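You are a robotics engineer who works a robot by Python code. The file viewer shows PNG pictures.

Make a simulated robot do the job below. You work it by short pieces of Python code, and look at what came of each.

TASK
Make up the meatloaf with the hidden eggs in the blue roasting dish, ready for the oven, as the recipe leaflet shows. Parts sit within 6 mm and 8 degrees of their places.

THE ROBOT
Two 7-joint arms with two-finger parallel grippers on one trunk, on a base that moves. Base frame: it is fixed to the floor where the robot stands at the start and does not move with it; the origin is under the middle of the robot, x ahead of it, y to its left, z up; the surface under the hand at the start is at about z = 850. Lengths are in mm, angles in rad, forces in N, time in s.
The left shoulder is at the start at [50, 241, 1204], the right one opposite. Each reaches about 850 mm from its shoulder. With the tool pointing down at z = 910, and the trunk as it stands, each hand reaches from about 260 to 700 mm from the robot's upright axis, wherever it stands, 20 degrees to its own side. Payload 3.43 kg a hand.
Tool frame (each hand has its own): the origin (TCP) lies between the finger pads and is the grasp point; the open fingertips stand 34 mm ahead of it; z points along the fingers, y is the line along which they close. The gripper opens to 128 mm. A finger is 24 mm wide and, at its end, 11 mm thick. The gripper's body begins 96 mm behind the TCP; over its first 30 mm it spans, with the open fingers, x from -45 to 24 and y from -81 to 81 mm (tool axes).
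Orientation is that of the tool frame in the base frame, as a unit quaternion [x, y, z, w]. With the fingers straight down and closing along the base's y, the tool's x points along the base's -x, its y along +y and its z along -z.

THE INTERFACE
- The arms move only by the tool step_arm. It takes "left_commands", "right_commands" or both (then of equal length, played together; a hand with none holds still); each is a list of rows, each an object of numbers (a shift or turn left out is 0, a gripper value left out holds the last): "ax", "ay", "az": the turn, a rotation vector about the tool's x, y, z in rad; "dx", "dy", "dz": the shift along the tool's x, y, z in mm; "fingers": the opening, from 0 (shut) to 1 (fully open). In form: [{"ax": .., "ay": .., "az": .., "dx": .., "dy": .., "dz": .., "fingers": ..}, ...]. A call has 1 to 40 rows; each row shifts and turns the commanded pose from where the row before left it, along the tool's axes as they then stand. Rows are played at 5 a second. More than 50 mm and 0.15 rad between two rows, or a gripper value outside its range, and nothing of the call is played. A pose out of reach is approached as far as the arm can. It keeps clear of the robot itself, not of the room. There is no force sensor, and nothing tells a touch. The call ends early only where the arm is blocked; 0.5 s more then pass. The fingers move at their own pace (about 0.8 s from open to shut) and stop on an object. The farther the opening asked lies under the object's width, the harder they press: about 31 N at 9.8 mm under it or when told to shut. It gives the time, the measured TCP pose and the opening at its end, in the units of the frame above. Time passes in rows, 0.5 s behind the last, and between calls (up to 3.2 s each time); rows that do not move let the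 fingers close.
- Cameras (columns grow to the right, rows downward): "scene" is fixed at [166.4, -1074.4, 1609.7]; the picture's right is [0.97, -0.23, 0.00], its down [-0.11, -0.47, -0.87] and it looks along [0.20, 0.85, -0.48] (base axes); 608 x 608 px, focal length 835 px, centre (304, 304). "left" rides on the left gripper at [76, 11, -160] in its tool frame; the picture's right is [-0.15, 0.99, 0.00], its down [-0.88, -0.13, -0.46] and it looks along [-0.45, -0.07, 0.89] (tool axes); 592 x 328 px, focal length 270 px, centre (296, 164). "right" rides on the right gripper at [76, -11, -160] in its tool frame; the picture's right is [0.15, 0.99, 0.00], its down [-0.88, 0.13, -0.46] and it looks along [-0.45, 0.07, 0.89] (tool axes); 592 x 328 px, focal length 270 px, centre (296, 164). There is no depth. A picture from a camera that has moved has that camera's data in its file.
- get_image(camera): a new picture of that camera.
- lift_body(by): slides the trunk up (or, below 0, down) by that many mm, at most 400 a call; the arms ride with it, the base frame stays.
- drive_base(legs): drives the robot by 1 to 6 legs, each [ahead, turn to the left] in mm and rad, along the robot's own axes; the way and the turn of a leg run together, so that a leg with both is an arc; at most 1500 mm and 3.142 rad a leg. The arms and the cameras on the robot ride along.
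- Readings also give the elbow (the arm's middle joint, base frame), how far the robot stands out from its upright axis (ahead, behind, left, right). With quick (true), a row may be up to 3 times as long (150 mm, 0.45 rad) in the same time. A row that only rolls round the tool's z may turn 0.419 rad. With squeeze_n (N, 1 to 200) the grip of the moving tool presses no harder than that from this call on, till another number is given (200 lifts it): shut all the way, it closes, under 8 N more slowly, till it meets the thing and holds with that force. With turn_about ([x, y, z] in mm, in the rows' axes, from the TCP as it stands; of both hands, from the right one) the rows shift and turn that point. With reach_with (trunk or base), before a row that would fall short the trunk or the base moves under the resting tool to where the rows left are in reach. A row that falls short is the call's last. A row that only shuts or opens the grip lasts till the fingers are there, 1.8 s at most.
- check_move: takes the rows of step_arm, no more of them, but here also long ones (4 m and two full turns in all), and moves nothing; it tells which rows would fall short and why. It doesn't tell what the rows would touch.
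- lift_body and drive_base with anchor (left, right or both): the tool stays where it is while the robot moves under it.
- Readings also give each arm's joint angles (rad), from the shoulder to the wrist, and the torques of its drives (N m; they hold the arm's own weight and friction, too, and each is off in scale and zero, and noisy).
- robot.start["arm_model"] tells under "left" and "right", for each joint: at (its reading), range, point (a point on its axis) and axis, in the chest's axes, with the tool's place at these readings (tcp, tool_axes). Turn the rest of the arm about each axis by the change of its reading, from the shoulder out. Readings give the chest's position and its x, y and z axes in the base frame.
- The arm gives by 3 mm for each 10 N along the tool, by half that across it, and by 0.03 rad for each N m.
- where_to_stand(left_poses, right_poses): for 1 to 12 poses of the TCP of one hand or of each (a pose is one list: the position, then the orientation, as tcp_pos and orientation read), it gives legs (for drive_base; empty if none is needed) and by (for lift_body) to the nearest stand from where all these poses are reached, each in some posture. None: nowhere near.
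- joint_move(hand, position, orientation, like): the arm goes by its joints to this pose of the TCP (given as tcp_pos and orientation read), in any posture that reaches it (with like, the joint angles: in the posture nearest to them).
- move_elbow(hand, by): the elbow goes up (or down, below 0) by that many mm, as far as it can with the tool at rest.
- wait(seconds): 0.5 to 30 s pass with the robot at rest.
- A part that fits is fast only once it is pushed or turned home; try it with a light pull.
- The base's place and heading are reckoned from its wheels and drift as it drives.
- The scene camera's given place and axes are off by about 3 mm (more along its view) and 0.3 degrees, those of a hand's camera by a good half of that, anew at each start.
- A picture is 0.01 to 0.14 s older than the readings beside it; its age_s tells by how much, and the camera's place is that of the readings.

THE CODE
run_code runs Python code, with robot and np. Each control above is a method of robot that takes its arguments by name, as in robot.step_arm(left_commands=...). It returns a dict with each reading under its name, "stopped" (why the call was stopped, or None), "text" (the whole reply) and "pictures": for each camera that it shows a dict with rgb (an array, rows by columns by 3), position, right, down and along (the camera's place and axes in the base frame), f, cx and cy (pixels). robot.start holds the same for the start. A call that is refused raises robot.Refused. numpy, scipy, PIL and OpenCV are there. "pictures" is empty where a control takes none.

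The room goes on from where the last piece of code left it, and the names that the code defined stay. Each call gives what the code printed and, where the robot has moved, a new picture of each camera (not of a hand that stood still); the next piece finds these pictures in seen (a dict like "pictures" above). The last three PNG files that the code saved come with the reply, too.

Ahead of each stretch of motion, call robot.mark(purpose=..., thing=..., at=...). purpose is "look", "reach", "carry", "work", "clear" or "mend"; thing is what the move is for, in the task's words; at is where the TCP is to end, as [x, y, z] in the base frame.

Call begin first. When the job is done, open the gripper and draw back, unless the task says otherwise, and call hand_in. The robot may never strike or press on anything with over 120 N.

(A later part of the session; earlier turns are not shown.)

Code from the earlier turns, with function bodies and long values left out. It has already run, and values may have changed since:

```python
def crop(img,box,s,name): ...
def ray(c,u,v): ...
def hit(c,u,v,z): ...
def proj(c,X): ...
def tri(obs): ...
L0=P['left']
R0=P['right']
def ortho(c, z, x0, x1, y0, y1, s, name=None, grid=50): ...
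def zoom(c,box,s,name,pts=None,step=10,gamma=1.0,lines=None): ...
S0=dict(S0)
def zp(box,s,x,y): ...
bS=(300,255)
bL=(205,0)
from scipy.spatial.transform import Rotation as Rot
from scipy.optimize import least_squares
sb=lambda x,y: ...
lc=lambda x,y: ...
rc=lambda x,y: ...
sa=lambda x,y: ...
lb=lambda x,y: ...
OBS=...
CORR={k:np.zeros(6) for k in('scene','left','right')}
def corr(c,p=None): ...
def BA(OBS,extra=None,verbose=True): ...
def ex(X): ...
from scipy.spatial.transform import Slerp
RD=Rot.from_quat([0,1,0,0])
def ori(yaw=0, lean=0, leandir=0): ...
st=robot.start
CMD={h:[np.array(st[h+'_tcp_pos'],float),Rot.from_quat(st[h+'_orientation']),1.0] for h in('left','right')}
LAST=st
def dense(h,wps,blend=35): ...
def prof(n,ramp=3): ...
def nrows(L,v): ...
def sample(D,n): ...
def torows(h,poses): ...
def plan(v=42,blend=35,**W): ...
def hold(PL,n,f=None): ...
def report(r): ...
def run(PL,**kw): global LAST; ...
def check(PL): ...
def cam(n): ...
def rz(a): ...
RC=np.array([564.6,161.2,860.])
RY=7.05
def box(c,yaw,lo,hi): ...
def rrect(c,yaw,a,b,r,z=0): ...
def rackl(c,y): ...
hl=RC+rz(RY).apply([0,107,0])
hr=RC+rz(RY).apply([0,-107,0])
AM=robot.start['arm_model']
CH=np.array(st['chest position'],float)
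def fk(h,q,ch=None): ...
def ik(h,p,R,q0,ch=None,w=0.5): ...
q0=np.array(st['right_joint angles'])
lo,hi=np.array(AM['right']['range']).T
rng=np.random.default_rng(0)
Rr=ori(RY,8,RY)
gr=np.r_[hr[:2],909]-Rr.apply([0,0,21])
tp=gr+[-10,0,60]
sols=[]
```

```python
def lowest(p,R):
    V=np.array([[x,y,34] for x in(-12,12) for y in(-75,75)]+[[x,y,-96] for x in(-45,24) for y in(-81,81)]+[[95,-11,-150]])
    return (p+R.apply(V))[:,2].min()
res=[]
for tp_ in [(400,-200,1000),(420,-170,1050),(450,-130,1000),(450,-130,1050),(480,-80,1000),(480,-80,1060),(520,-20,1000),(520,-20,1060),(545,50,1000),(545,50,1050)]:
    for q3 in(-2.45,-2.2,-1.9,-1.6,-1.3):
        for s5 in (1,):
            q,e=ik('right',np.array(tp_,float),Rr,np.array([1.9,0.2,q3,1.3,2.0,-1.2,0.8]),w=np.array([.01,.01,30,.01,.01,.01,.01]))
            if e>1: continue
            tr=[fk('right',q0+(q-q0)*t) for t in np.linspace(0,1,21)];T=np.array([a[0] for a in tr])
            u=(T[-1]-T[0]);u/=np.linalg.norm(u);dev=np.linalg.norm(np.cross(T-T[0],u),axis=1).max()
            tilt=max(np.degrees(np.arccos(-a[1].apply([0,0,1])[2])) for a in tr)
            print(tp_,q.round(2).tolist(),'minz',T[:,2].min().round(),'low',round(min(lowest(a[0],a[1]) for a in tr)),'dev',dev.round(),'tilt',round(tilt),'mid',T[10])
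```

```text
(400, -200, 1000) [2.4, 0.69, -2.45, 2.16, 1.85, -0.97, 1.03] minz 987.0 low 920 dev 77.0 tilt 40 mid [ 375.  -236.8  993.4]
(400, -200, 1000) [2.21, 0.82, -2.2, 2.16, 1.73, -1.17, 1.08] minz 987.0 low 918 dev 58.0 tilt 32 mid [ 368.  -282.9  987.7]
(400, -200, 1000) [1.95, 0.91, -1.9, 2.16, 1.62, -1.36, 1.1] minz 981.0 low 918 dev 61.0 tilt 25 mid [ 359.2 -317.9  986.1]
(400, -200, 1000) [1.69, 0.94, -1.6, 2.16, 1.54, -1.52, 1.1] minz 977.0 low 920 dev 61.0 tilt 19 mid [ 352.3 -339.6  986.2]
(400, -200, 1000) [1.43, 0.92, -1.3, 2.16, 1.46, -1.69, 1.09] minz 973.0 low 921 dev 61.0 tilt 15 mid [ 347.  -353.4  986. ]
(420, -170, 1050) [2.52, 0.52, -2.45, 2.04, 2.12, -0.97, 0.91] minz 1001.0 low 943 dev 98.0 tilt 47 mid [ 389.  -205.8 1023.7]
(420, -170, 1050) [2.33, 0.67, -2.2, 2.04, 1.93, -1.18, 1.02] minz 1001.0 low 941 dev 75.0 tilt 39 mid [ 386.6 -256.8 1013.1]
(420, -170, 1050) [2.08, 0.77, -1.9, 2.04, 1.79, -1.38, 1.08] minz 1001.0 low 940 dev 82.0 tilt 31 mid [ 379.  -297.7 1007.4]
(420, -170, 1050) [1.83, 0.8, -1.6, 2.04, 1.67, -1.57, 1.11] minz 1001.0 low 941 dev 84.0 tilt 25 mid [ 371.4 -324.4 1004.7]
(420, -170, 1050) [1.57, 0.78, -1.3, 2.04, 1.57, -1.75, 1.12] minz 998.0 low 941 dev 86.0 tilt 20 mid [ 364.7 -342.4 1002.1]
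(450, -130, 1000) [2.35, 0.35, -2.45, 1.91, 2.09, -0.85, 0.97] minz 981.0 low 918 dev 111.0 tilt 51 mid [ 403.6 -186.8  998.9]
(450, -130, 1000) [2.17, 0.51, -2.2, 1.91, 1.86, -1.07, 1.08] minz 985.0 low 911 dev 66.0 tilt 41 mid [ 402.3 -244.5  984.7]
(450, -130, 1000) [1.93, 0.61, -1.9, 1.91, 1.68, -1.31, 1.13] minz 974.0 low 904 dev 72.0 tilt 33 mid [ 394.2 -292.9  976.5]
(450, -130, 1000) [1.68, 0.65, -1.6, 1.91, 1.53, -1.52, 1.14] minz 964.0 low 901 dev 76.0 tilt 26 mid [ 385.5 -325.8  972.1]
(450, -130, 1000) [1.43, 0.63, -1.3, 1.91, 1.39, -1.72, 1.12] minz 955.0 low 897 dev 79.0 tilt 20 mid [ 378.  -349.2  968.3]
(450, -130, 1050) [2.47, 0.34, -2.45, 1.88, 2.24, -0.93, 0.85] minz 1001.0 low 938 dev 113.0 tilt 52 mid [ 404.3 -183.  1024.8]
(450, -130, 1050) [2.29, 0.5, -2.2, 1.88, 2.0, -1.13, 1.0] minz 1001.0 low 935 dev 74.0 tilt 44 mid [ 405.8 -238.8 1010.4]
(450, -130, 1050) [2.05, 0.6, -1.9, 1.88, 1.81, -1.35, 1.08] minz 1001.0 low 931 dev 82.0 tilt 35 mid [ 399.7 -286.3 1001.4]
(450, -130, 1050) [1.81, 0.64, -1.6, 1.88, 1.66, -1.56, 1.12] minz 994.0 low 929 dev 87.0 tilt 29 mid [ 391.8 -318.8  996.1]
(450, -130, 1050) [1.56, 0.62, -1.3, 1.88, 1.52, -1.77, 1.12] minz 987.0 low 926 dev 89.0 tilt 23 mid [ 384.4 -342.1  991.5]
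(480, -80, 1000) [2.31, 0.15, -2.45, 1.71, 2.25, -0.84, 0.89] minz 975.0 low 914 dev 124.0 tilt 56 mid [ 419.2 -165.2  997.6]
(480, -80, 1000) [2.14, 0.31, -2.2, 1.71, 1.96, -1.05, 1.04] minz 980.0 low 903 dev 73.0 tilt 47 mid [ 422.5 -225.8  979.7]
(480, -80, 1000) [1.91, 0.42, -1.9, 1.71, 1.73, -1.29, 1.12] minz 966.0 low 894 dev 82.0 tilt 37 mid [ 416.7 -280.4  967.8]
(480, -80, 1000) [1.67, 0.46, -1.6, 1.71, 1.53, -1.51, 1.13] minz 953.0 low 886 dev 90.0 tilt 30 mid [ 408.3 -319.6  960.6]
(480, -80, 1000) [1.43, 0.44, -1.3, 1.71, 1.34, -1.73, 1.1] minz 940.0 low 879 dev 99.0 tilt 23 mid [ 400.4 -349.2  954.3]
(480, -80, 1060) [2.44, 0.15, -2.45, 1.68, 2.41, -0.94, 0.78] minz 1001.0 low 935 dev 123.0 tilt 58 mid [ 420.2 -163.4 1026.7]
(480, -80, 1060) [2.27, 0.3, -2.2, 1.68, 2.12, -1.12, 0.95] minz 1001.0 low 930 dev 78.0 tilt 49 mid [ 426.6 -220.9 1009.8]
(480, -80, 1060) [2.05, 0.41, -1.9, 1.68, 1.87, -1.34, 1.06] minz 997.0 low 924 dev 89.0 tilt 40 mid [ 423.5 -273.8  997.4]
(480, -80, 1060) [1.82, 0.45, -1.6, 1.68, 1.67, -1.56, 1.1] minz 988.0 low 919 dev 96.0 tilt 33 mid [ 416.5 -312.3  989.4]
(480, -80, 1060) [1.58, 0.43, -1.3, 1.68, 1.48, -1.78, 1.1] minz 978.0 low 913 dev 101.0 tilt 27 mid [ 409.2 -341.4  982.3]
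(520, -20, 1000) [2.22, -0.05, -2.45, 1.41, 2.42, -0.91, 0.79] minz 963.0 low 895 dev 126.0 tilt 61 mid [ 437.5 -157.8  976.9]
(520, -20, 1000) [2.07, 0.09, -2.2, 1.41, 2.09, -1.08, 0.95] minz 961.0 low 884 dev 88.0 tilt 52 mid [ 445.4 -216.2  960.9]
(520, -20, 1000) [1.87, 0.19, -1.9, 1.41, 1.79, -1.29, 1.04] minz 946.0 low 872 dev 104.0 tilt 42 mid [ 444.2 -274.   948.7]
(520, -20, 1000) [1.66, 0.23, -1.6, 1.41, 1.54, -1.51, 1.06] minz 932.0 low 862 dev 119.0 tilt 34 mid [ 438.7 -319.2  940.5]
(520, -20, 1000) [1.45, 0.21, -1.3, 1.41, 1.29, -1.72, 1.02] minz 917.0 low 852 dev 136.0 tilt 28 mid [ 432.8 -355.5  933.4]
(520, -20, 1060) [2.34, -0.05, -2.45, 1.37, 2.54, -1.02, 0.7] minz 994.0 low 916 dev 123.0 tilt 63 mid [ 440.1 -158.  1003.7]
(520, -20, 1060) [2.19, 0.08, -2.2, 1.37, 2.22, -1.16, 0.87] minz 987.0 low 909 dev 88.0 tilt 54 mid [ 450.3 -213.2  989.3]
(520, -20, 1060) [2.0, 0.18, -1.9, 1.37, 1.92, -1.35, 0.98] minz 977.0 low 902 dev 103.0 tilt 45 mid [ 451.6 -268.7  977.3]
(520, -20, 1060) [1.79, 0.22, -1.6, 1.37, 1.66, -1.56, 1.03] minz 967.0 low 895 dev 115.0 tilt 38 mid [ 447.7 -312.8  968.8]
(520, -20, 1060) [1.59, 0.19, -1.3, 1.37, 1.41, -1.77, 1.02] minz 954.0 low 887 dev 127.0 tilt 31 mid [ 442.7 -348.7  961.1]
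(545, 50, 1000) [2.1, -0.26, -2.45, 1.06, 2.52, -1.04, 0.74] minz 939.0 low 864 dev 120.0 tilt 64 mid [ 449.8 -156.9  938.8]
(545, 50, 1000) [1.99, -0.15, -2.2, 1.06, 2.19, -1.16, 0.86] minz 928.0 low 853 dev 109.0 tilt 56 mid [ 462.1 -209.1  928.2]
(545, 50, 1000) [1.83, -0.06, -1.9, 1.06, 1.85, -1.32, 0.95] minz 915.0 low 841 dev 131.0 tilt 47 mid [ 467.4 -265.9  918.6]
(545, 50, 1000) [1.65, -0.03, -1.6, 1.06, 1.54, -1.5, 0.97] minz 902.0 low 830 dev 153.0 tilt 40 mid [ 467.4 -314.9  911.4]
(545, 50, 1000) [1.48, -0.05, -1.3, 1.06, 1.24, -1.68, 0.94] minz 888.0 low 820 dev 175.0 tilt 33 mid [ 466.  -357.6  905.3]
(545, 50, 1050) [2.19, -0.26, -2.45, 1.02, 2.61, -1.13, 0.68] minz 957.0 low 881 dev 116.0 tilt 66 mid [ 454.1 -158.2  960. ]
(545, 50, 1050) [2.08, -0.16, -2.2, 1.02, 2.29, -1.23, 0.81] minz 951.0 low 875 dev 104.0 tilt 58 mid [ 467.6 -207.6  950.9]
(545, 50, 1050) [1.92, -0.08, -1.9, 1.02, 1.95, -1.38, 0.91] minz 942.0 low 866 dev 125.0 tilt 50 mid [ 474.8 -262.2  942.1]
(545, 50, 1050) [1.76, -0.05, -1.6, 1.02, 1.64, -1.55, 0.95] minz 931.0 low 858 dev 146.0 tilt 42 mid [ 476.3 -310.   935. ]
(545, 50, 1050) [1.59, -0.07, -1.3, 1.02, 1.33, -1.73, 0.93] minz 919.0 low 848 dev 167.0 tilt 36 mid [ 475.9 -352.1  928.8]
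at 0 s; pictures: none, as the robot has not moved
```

```python
robot.mark(purpose='reach',thing='roasting rack',at=[575,55,930])
r=robot.joint_move(hand='right',position=[420,-170,1050],orientation=Rr.as_quat().tolist(),like=[2.08,0.77,-1.9,2.04,1.79,-1.38,1.08])
CMD['right']=[np.array([420.,-170,1050]),Rr,1.0];LAST=r;report(r)
hl=RC+rz(RY).apply([0,106.5,0]);hr=RC+rz(RY).apply([0,-106.5,0])
for lean in(0,5,8):
    Rr=ori(RY,lean,RY);gr=np.r_[hr[:2],909]-Rr.apply([0,0,21])
    check(plan(left=[(np.r_[hl[:2],975],ori(RY),40),(np.r_[hl[:2],930],)],right=[(gr+[0,0,45],Rr,40),(gr,)]))
```

```text
t 5.3 stopped None chest [-1.3, -0.4, 1203.5]
left [423.3, 116.0, 1158.6] err [-0.1  0.  -0.1] [0.0, 0.0, 0.0] grip 128.2 q [1.963, 0.527, -1.468, 1.672, -1.192, 1.826, -1.93] elbow [306.4, 377.7, 1313.1] tau [12.81, -0.93, 6.78, -2.08, 0.2, 0.11, 0.01]
right [419.6, -170.1, 1050.4] err [-0.4 -0.1  0.4] [0.21, -0.03, -0.14] grip 127.9 q [2.033, 0.785, -1.84, 2.042, 1.765, -1.419, 1.094] elbow [262.6, -451.1, 1304.4] tau [12.28, -1.18, 3.93, -2.46, 0.0, 0.19, -0.01]
11 rows: right hand would fall short: row 10 (row 10: the arm would meet the robot's body; short by 19.0 mm and 0.0 rad; the last pose is in reach with the trunk moved by -50.0 mm; with reach_with the robot looks for a place from which the rows are in reach)
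11 rows: every row is in reach
11 rows: every row is in reach
at 5 s; pictures: scene, right
```

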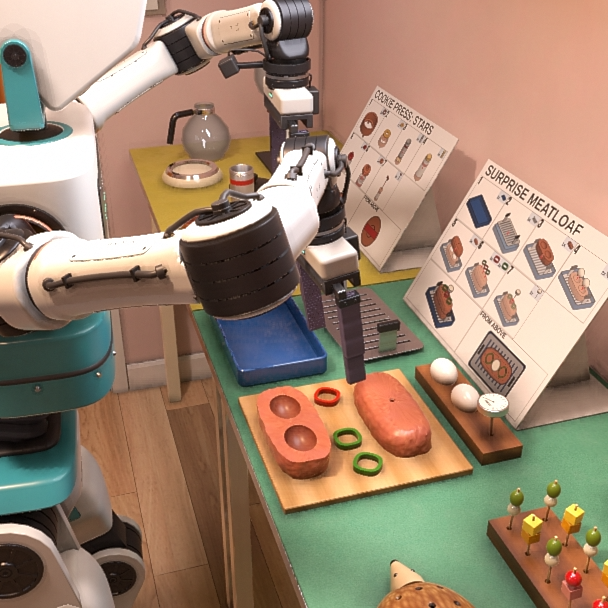

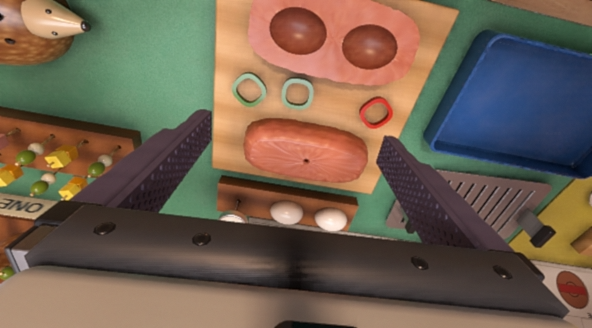

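```python
S1=cam('scene');R1=cam('right');L1=cam('left')
zoom(R1,(200,0,480,240),5,'a.png',step=20,gamma=0.9)
zoom(S1,(200,285,345,425),8,'b.png',gamma=0.8)
zoom(R1,(400,15,592,260),5,'c.png',step=20,gamma=0.8);
```

```text
at 5 s; pictures: a.png, b.png, c.png
```

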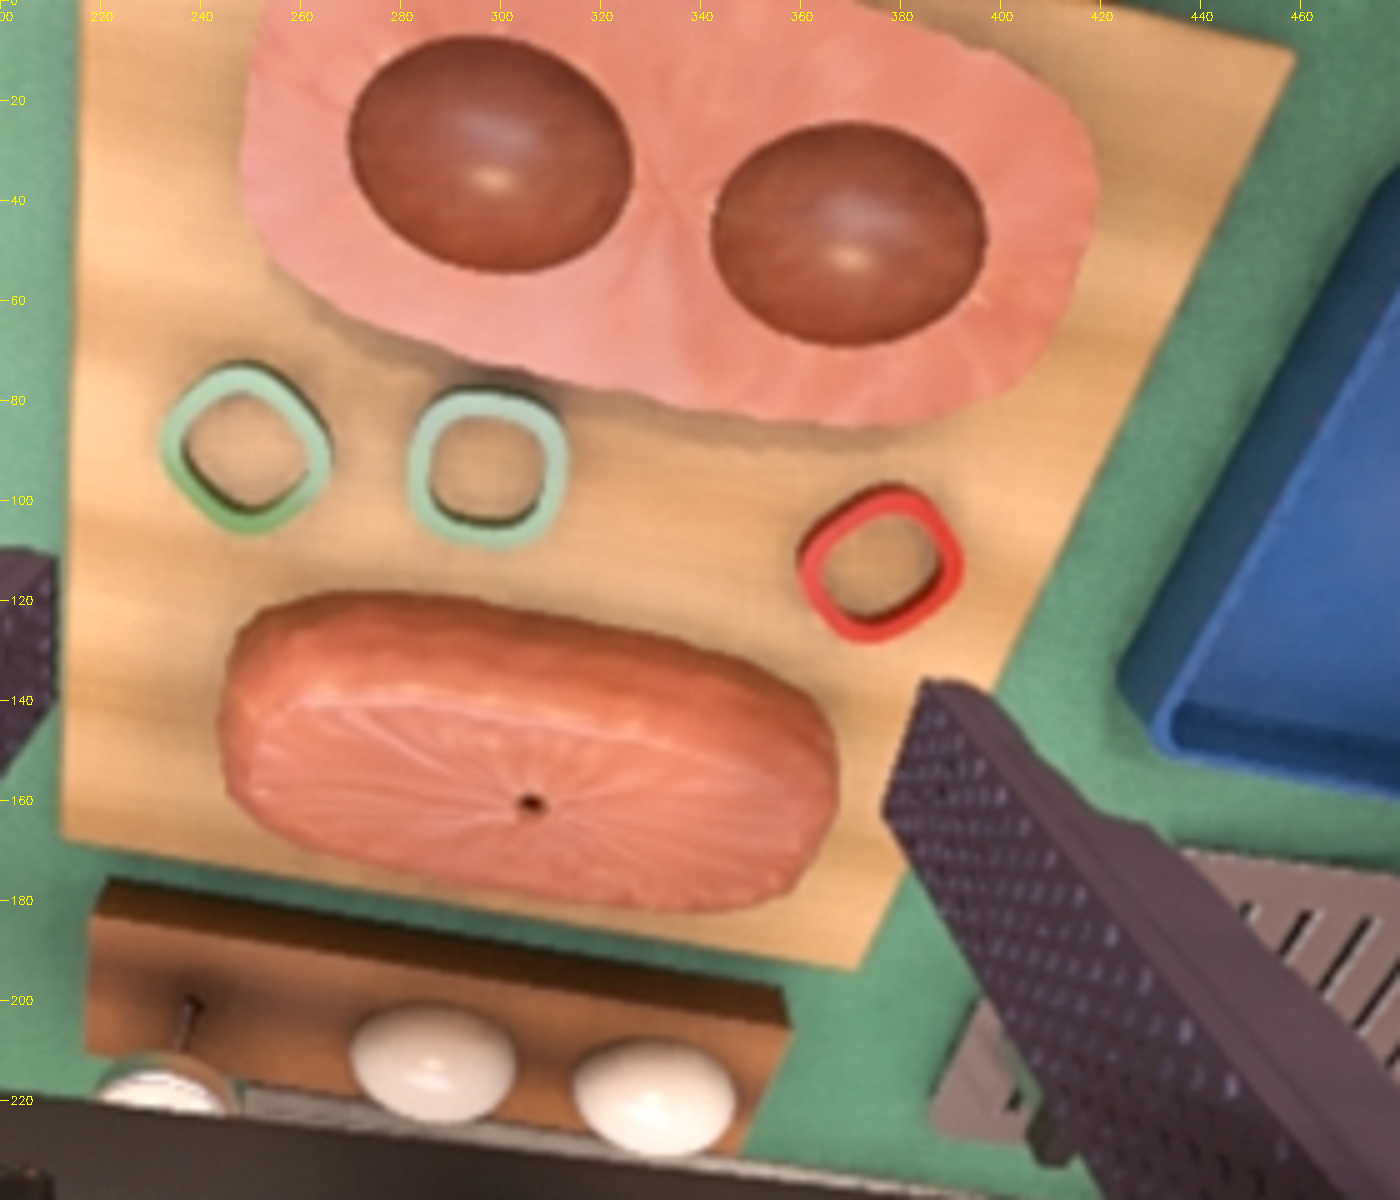

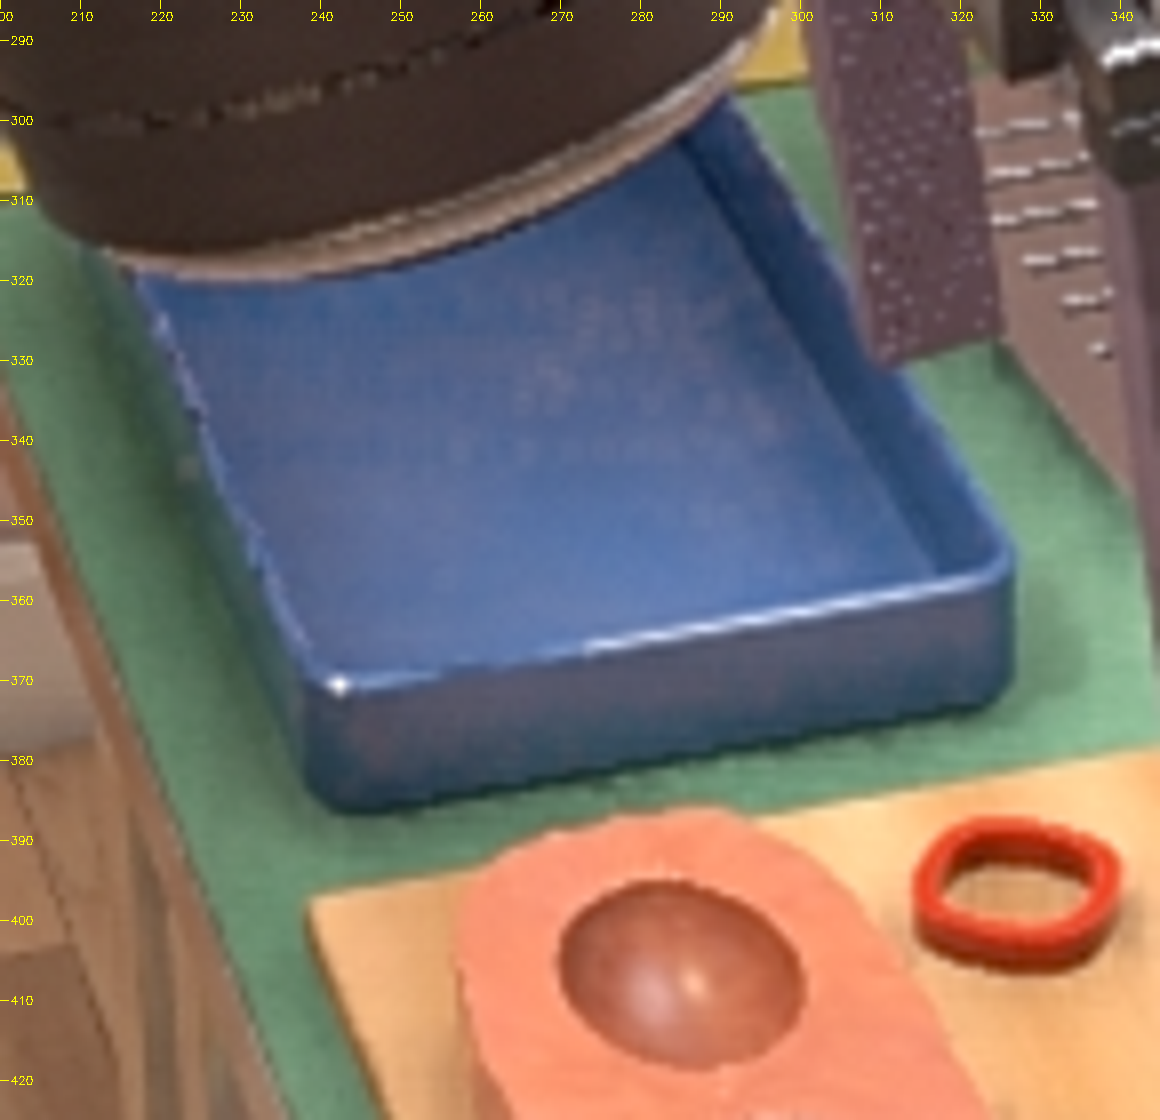

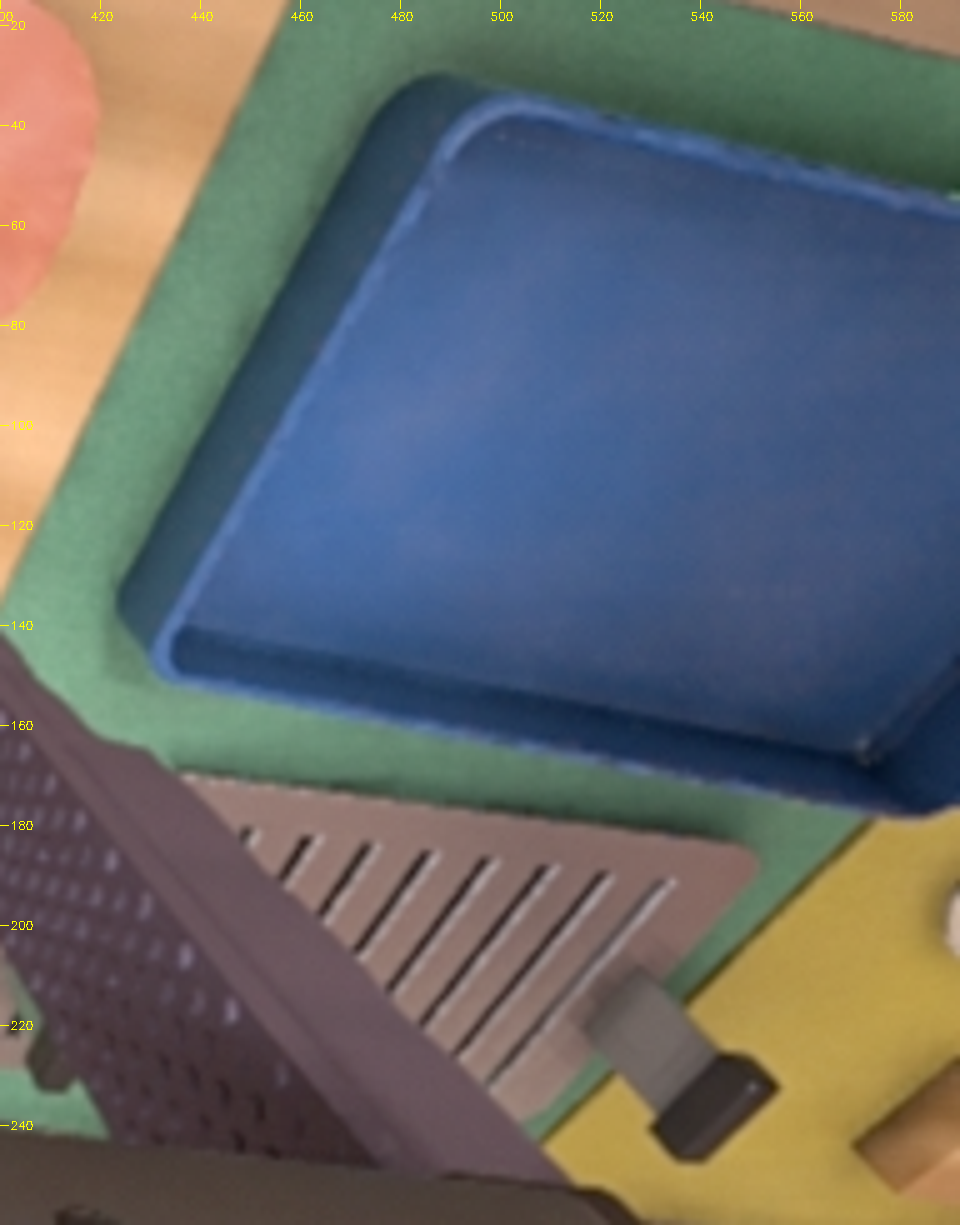

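```python
r1=lambda x,y:(R1,200+x/5,y/5)
r1c=lambda x,y:(R1,400+x/5,15+y/5)
s1b=lambda x,y:(S0,200+x/8,285+y/8)
OBS['bA'].append(r1(1297,54));OBS['bC'].append(r1(61,838));OBS['bD'].append(r1(857,969))
OBS['hole'].append(r1(531,803));OBS['g1'].append(r1(488,470));OBS['g2'].append(r1(246,452))
OBS['h1'].append(r1(849,236));OBS['h2'].append(r1(491,156));OBS['egg1'].append(r1(654,1098));OBS['stand'].append(r1(792,1028))
OBS['red']=[lc(827,500),r1(882,567),s1b(1017,880)]
OBS['egg2']=[sb(940,190),r1(433,1064)]
OBS['thole']=[sb(1046,341),r1(193,1004)]
OBS['standB']=[sb(1012,415),r1(92,912)]
OBS['s10n']=[lb(1022,672),r1c(671,880)]
def BA(OBS,extra=None,verbose=True):
    keys=list(OBS);X0=np.array([tri(OBS[k])[0] for k in keys])
    names=['scene','left','right']
    ims={id(c):c for k in keys for c,u,v in OBS[k] if c['name']!='scene'};ii={k:i for i,k in enumerate(ims)};m=18+6*len(ims)
    sig={'scene':np.array([3,3,5,.005,.005,.005]),'left':np.array([1.7,1.7,2.5,.003,.003,.003]),'right':np.array([1.7,1.7,2.5,.003,.003,.003])}
    sp=np.array([.4,.4,.4,.0012,.0012,.0012])
    def cams(x):
        C={n:x[6*i:6*i+6]*sig[n] for i,n in enumerate(names)}
        d={k:corr(c,C[c['name']]+x[18+6*ii[k]:24+6*ii[k]]*sp) for k,c in ims.items()};d['scene']=corr(S0,C['scene']);return d
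    def f(x):
        X=x[m:].reshape(-1,3);r=list(x[:m]);d=cams(x)
        for k,Xk in zip(keys,X):
            for c,u,v in OBS[k]: r+=list((proj(d.get(id(c),d['scene']),Xk)-[u,v])/0.35)
        if extra: r+=extra(dict(zip(keys,X)))
        return np.array(r)
    s=least_squares(f,np.r_[np.zeros(m),X0.ravel()],loss='soft_l1',f_scale=2)
    for i,n in enumerate(names): CORR[n]=s.x[6*i:6*i+6]*sig[n]; print(n,CORR[n][:3],np.degrees(CORR[n][3:]).round(2).tolist())
    X=dict(zip(keys,s.x[m:].reshape(-1,3)));d=cams(s.x)
    if verbose:
        for k in keys: print(k,X[k],[np.round(proj(d.get(id(c),d['scene']),X[k])-[u,v],1).tolist() for c,u,v in OBS[k]])
    return X,d
def ex(X):
    return [(X[k][2]-X['bA'][2])/0.3 for k in('bB','bC','bD')]+[(X['g1'][2]-X['g2'][2])/.3,(X['g1'][2]-X['red'][2])/.3,(X['h1'][2]-X['h2'][2])/.3,(X['egg1'][2]-X['egg2'][2])/.3]+[(X[k][2]-X['s1n'][2])/0.3 for k in('s1f','s10f','s2n','s3n','s10n')]+[(X[k][2]-X['stand'][2])/0.3 for k in('thole','standB')]
XP,CC=BA(OBS,ex)
# dish rim centre line
rim={'-x':[r1c(600,124),r1c(800,175),r1c(930,208),lb(200,68),lb(400,26),s1b(165,330),s1b(257,560)],
'+x':[r1c(300,703),r1c(500,742),r1c(700,780),lb(400,656),lb(600,610),lb(900,546),s1b(950,460)],
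'-y':[r1c(410,222),r1c(300,412),r1c(200,585),lb(110,250),lb(170,440),lb(215,590),s1b(620,644),s1b(900,592),s1b(400,679)],
'+y':[lb(1133,50),lb(1139,250),lb(1145,420),(S0,200+125/8,280+152/8)]}
def fd(x):
    c=np.array([x[0],x[1],0]);r=[]
    for k,o in rim.items():
        for cm,u,v in o:
            X=rz(-x[2]).apply(hit(CC.get(id(cm),CC['scene']),u,v,x[3])-c)
            r.append({'-x':X[0]+x[4],'+x':X[0]-x[4],'-y':X[1]+x[5],'+y':X[1]-x[5]}[k])
    return np.array(r)
s=least_squares(fd,[386,144,3.6,886,72,122],loss='soft_l1');print(s.x.round(2).tolist(),s.fun)
DC=np.array([s.x[0],s.x[1],s.x[3]]);DY=s.x[2]
```

```text
scene [-0.7 -1.6 -1.4] [0.04, -0.09, 0.06]
left [-0.8 -0.2 -0.5] [-0.09, 0.03, -0.01]
right [-0.1 -0.5  3.4] [0.06, 0.01, -0.07]
bA [312.1 -19.6 859.3] [[-0.5, 0.1], [-0.4, 0.1], [0.1, 0.1], [0.1, 0.2]]
bB [ 329.1 -278.   859.4] [[0.1, -0.1], [0.2, -0.1], [-0.2, -0.1]]
bC [ 597.2 -259.9  859.3] [[0.6, -0.3], [-0.4, -0.4], [0.3, -0.2]]
bD [579.3  -2.1 859.4] [[-0.1, 0.4], [0.2, 0.0], [0.0, 0.1]]
hole [ 521.  -131.7  896.9] [[-0.2, -0.0], [0.2, 0.0], [-0.3, 0.1]]
g1 [ 444.9 -164.7  868.6] [[-0.0, -0.3], [0.1, 0.3], [-0.0, -0.3], [-0.1, -0.1]]
g2 [ 456.6 -224.2  868.5] [[-0.1, -0.1], [0.0, 0.1], [-0.0, 0.1], [-0.0, -0.1]]
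h1 [ 366.6 -107.9  895.5] [[0.0, -0.0], [0.1, -0.0], [-0.0, 0.0], [-0.0, -0.1]]
h2 [ 371.7 -183.8  895.5] [[0.0, -0.1], [0.1, 0.1], [-0.1, -0.0]]
egg1 [633.8 -55.4 881.3] [[-0.2, -0.0], [-0.1, 0.1], [-0.0, 0.1]]
stand [600.5 -17.5 869.8] [[-0.1, 0.1], [-0.2, 0.7], [0.3, -0.1]]
s1n [524.6  65.6 859.6] [[0.2, -0.0], [0.0, -0.2]]
s1f [626.8  77.6 859.5] [[-0.2, -0.1], [-0.1, 0.3]]
s10f [604.1 256.4 859.6] [[-0.2, -0.1], [-0.1, 0.2]]
s2n [522.2  85.3 859.6] [[0.2, -0.1], [-0.0, -0.3]]
leaf [668.6 233.  854.7] [[0.1, -0.1], [-0.0, -0.1]]
s3n [519.7 105.1 859.6] [[0.8, 0.1], [-0.1, -0.2], [0.3, -0.2]]
red [442.8 -58.6 868.7] [[0.1, -0.0], [0.0, 0.1], [-0.1, 0.4]]
egg2 [ 638.2 -129.8  881.3] [[0.2, 0.0], [0.1, -0.2]]
thole [ 645.5 -210.1  869.8] [[-0.0, 0.0], [0.0, 0.0]]
standB [ 616.2 -246.1  869.9] [[-0.2, 0.3], [0.0, 0.4]]
s10n [501.7 244.  859.7] [[0.3, -0.3], [-0.4, 0.0]]
[386.44, 143.62, 3.78, 883.19, 72.75, 122.85] [-0.4  0.1  0.3  0.4  2.1 -0.4 -2.1 -0.   0.3  0.3  0.7 -0.2 -0.1 -1.5  1.5  1.4  1.3 -0.9 -0.6 -1.  -1.1  0.5 -0.3  0.7  0.1 -0.2 -0.6]
at 5 s; pictures: none, as the robot has not moved
```

```python
RC=np.array([564.3,160.9,859.6]);RY=7.15
hl=RC+rz(RY).apply([0,106.5,0]);hr=RC+rz(RY).apply([0,-106.5,0])
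Rl=ori(RY);Rr=ori(RY,8,RY)
gl=np.r_[hl[:2],908.5]-Rl.apply([0,0,22]);gr=np.r_[hr[:2],908.5]-Rr.apply([0,0,22])
PL=plan(left=[(gl+[0,0,60],Rl,36),(gl,)],right=[(gr+[-8,0,60],Rr,36),(gr,)],blend=30)
c=check(PL)
# test the carry, too
T=lambda p,dz: rz(DY-RY).apply(p-RC)+np.r_[DC[:2],RC[2]+dz]
check(plan(left=[(gl+[0,0,60],Rl,36),(gl,),(gl+[0,0,50],),(T(gl,50),rz(DY-RY)*Rl),(T(gl,3),)],right=[(gr+[-8,0,60],Rr,36),(gr,),(gr+[0,0,50],),(T(gr,50),rz(DY-RY)*Rr),(T(gr,3),)]))
if 'every row is in reach' in c['text']:
    robot.mark(purpose='reach',thing='roasting rack handles',at=gr.tolist())
    run(PL)
```

```text
11 rows: every row is in reach
16 rows: every row is in reach
t 7.8 stopped None chest [0.2, 0.6, 1204.6]
left [552.3, 267.3, 930.1] err [ 1.3  0.7 -0.4] [0.12, -0.11, -0.04] grip 35.7 q [1.583, 0.702, -1.716, 1.333, -1.534, 1.438, -2.388] elbow [301.5, 426.6, 1202.4] tau [14.49, 0.02, 7.17, 0.13, 0.15, 0.0, 0.06]
right [574.7, 56.0, 930.8] err [0.2 1.2 0.5] [-0.28, 0.29, -0.16] grip 36.9 q [1.618, -0.15, -1.852, 0.826, 1.695, -1.304, 0.848] elbow [352.7, -177.4, 1212.3] tau [17.98, 1.41, 2.43, -1.44, -0.17, 0.23, 0.01]
at 8 s; pictures: scene, right, left
```

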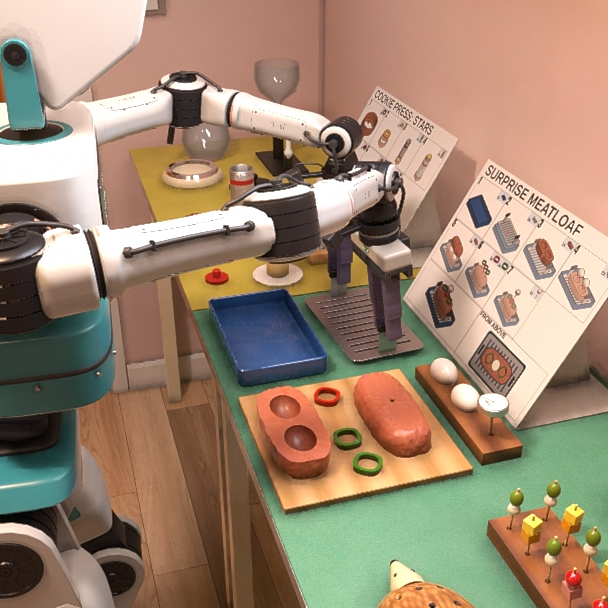

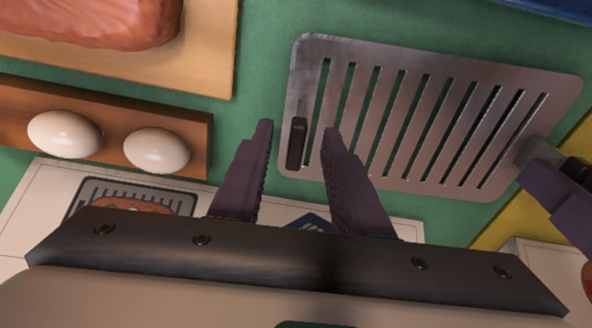

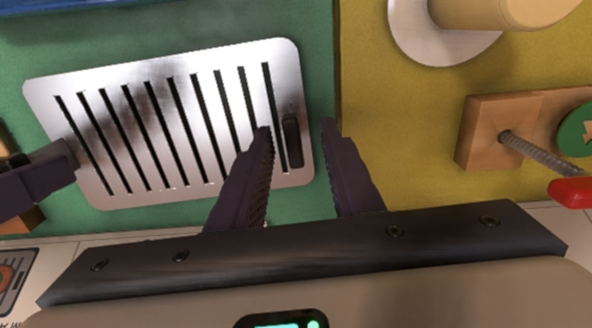

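```python
S2=cam('scene');R2=cam('right');L2=cam('left')
def tool(r,h): return np.array(r[h+'_tcp_pos'],float),Rot.from_quat(r[h+'_orientation'])
def fingers(r,h):
    p,R=tool(r,h);w=r[h+'_grip_width']/2;Ls=[]
    for s in(-1,1):
        Ls.append(p+R.apply([[12,s*w,0],[12,s*w,34],[-12,s*w,34],[-12,s*w,0]]));Ls.append(p+R.apply([[12,s*w,34],[12,s*(w+11),34]]))
    return Ls
def rackl(c,y): return box(c,y,(-19,-111,42),(19,-102,56))+box(c,y,(-19,102,42),(19,111,56))+[rrect(c,y,68,118,14)]
zoom(corr(R2),(240,20,592,220),4,'a.png',step=20,gamma=0.7,lines=rackl(RC,RY)+fingers(LAST,'right'))
zoom(corr(L2),(10,20,370,220),4,'b.png',step=20,gamma=0.7,lines=rackl(RC,RY)+fingers(LAST,'left'))
zoom(corr(S2),(200,260,430,400),6,'c.png',gamma=0.7,lines=[rrect(DC,DY,72.75,122.85,12)]+fingers(LAST,'right')+fingers(LAST,'left'));
```

```text
at 8 s; pictures: a.png, b.png, c.png
```

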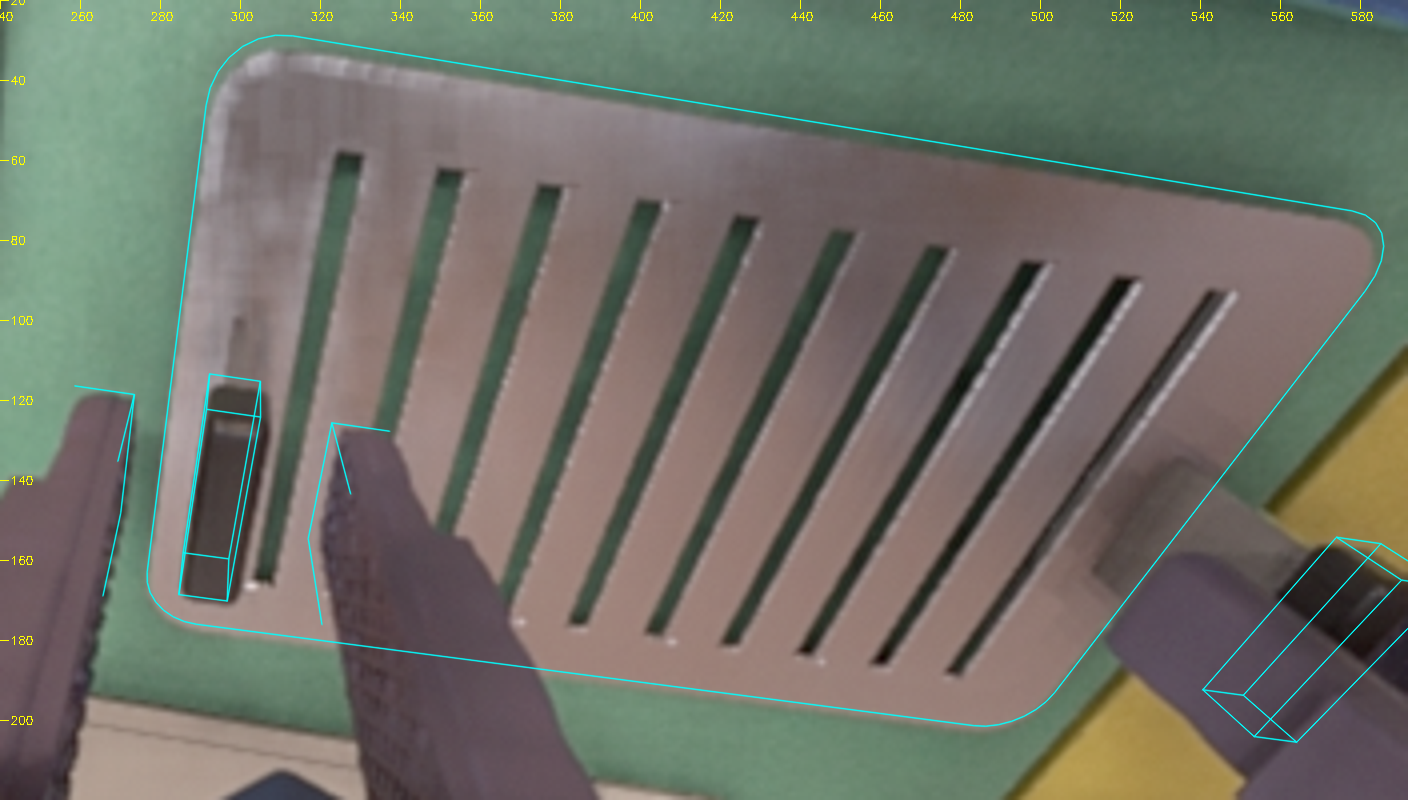

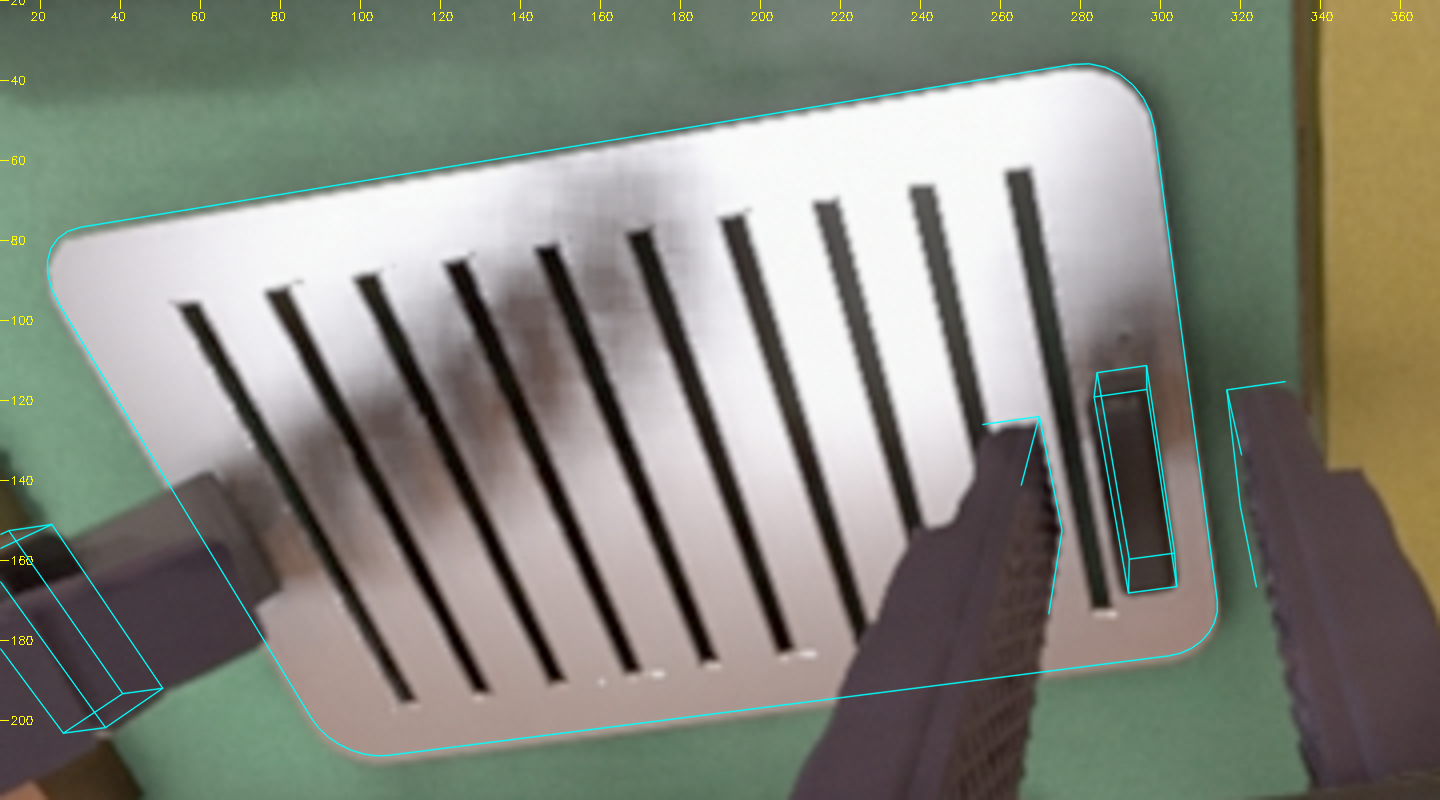

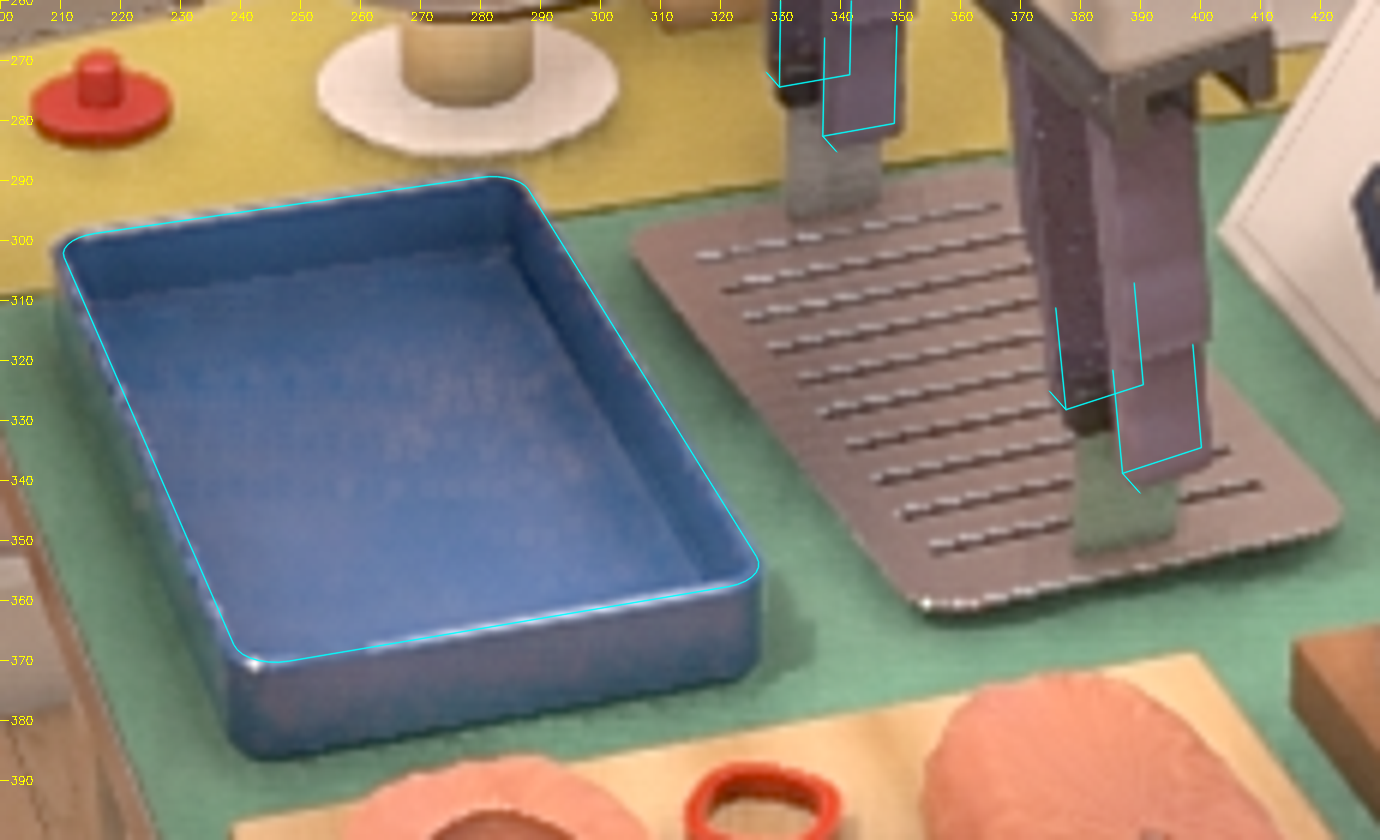

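```python
r2=lambda x,y:(R2,240+x/4,20+y/4)
l2=lambda x,y:(L2,10+x/4,20+y/4)
OBS['s1n']+=[r2(350,152),l2(186,304)];OBS['s1f']+=[r2(263,586),l2(408,703)]
OBS['s10n']+=[r2(1222,291),l2(1018,169)];OBS['s10f']+=[r2(953,677),l2(1103,611)]
OBS['s2n']+=[r2(451,170),l2(277,290)];OBS['s3n']+=[r2(551,185),l2(366,275)]
XP,CC=BA(OBS,ex,verbose=False)
for k in('s1n','s1f','s10n','s10f','bA','hole','h1'):print(k,XP[k])
s=least_squares(fd,[386,144,3.6,886,72,122],loss='soft_l1');print(s.x.round(2).tolist())
DC=np.array([s.x[0],s.x[1],s.x[3]]);DY=s.x[2]
RC=np.mean([XP[k] for k in('s1n','s1f','s10n','s10f')],0)
v=XP['s10n']+XP['s10f']-XP['s1n']-XP['s1f'];RY=np.degrees(np.arctan2(-v[0],v[1]));print(RC,RY)
robot.mark(purpose='reach',thing='roasting rack handles',at=gr.tolist())
PL={h:[(CMD[h][0],CMD[h][1],0.0)]*1 for h in('left','right')}
run(PL,squeeze_n=25)
print(LAST['text'])
```

```text
scene [-1.5 -0.8 -3.9] [0.08, -0.02, 0.08]
left [-0.1  0.1 -0.4] [-0.13, 0.05, 0.08]
right [-0.3 -0.3  3.1] [0.05, -0.01, -0.02]
s1n [525.8  65.8 859.4]
s1f [628.4  78.5 859.5]
s10n [503.3 244.7 859.5]
s10f [606.1 257.5 859.3]
bA [312.7 -18.9 858.7]
hole [ 522.  -131.7  896.5]
h1 [ 367.2 -107.5  895. ]
[387.49, 144.43, 3.7, 882.89, 72.93, 123.13]
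[565.9 161.6 859.4] 7.133347121993836
t 9.2 stopped None chest [0.2, 0.6, 1204.6]
left [552.6, 267.3, 930.3] err [ 1.6  0.7 -0.2] [0.01, -0.23, -0.15] grip 11.9 q [1.583, 0.702, -1.714, 1.337, -1.532, 1.438, -2.389] elbow [301.5, 426.6, 1202.4] tau [14.47, 0.34, 6.66, -0.69, -0.11, 0.25, 0.03]
right [573.2, 55.9, 930.9] err [-1.3  1.1  0.6] [0.08, 0.08, -0.13] grip 11.7 q [1.62, -0.14, -1.85, 0.843, 1.693, -1.297, 0.857] elbow [350.8, -177.1, 1214.6] tau [17.63, 2.33, 1.81, -1.42, -0.29, -0.32, -0.01]
clock: 9.2
left_tcp_pos: [552.6, 267.3, 930.3]
left_orientation: [-0.061, 0.998, 0.0, 0.002]
left_grip_width: 11.9
left_joint angles: [1.583, 0.702, -1.714, 1.337, -1.532, 1.438, -2.389]
left_joint torques: [14.47, 0.34, 6.66, -0.69, -0.11, 0.25, 0.03]
left_elbow: [301.5, 426.6, 1202.4]
right_tcp_pos: [573.2, 55.9, 930.9]
right_orientation: [-0.061, 0.996, 0.005, 0.069]
right_grip_width: 11.7
right_joint angles: [1.62, -0.14, -1.85, 0.843, 1.693, -1.297, 0.857]
right_joint torques: [17.63, 2.33, 1.81, -1.42, -0.29, -0.32, -0.01]
right_elbow: [350.8, -177.1, 1214.6]
left joints allow a turn about the tool's z of: [0.524, -5.411]
right joints allow a turn about the tool's z of: [2.094, -3.84]
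trunk travel left (down, up): [-375.0, 26.0]
robot x, y, heading: [0.6, -0.1, -0.0]
stands out: [606.0, 280.0, 492.0, 298.0]
chest position: [0.2, 0.6, 1204.6]
chest axes: [[1.0, 0.0001, 0.0], [-0.0001, 1.0, -0.0001], [0.0, 0.0001, 1.0]]
at 9 s; pictures: scene, right, left
```

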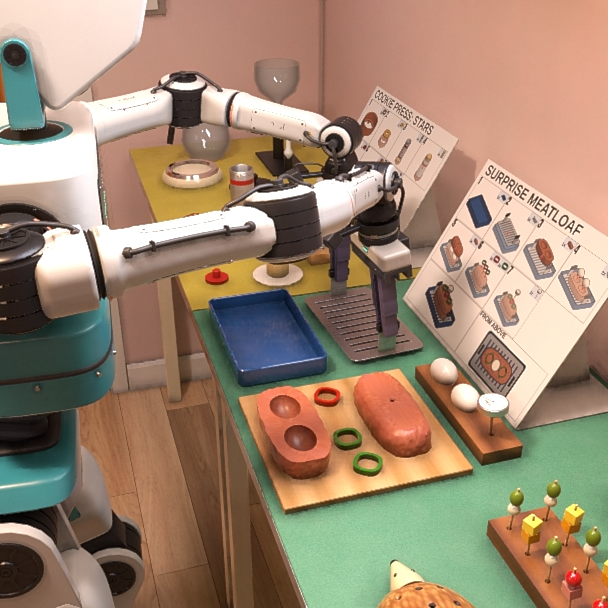

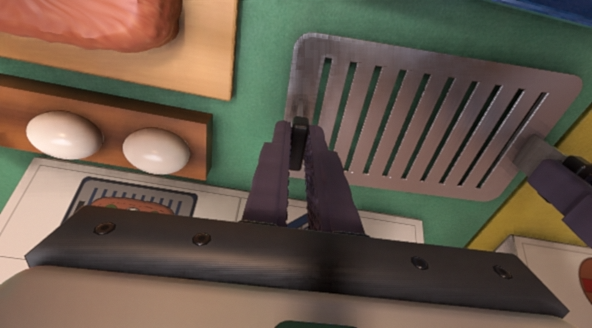

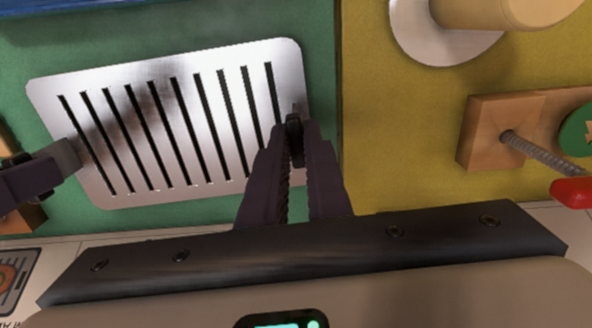

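```python
def rigid(path,hands,v=30,blend=25):
    # path: list of (centre, yaw change) for the carried thing, starting with its present centre
    c0=np.array(path[0][0],float);sv=dict(CMD);CMD['obj']=[c0,Rot.identity(),0.]
    D=dense('obj',[(c,rz(a)) for c,a in path[1:]],blend);ps=sample(D,nrows(D[3][-1],v));del CMD['obj']
    return {h:[(c+R.apply(CMD[h][0]-c0),R*CMD[h][1],CMD[h][2]) for c,R,_ in ps] for h in hands}
dy=DY-RY
PL=rigid([(RC,0),(RC+[0,0,52],0),(np.r_[DC[:2],RC[2]+52],dy),(np.r_[DC[:2],RC[2]+40],dy)],('left','right'))
c=check(PL)
if 'every row is in reach' in c['text']:
    robot.mark(purpose='carry',thing='roasting rack',at=PL['right'][-1][0].tolist())
    run(PL)
```

```text
11 rows: every row is in reach
t 11.8 stopped None chest [1.0, 1.1, 1203.6]
left [382.0, 249.7, 971.2] err [ 3.1 -0.4  0.7] [0.11, 0.0, 0.3] grip 11.9 q [1.681, 1.061, -1.686, 2.129, -1.536, 1.527, -2.007] elbow [216.9, 501.5, 1220.0] tau [9.94, 0.41, 6.19, -0.64, -0.36, 1.25, -0.03]
right [390.8, 38.6, 970.4] err [1.1 1.3 0.1] [0.41, 0.1, 0.22] grip 11.6 q [1.862, 0.103, -1.852, 1.785, 1.669, -1.267, 1.58] elbow [348.2, -254.5, 1285.3] tau [13.96, 3.58, 2.76, -1.47, -0.25, -1.35, -0.07]
at 12 s; pictures: scene, right, left
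```

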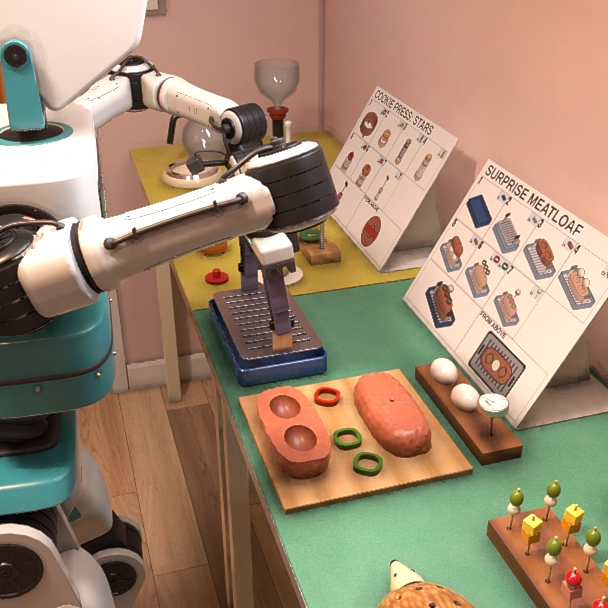

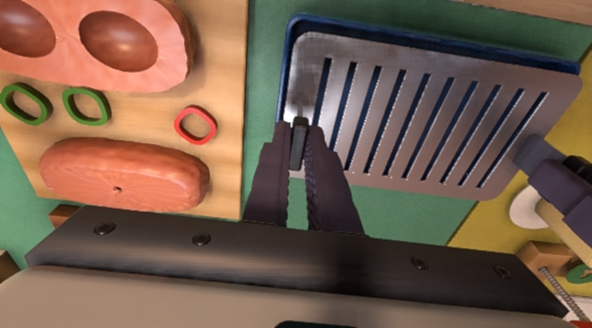

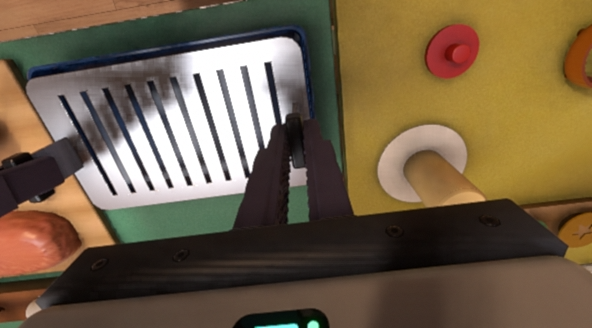

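```python
S3=cam('scene');R3=cam('right');L3=cam('left')
RH=np.r_[DC[:2],RC[2]+40.3]
Ls=[rrect(RH,DY,67.6,117.6,14),rrect(DC,DY,72.9,123.1,12)]
zoom(corr(R3),(260,0,592,215),4,'a.png',step=20,gamma=0.6,lines=Ls)
zoom(corr(L3),(10,10,340,220),4,'b.png',step=20,gamma=0.6,lines=Ls)
zoom(corr(S3),(200,275,345,395),8,'c.png',gamma=0.7,lines=Ls);
```

```text
at 12 s; pictures: a.png, b.png, c.png
```

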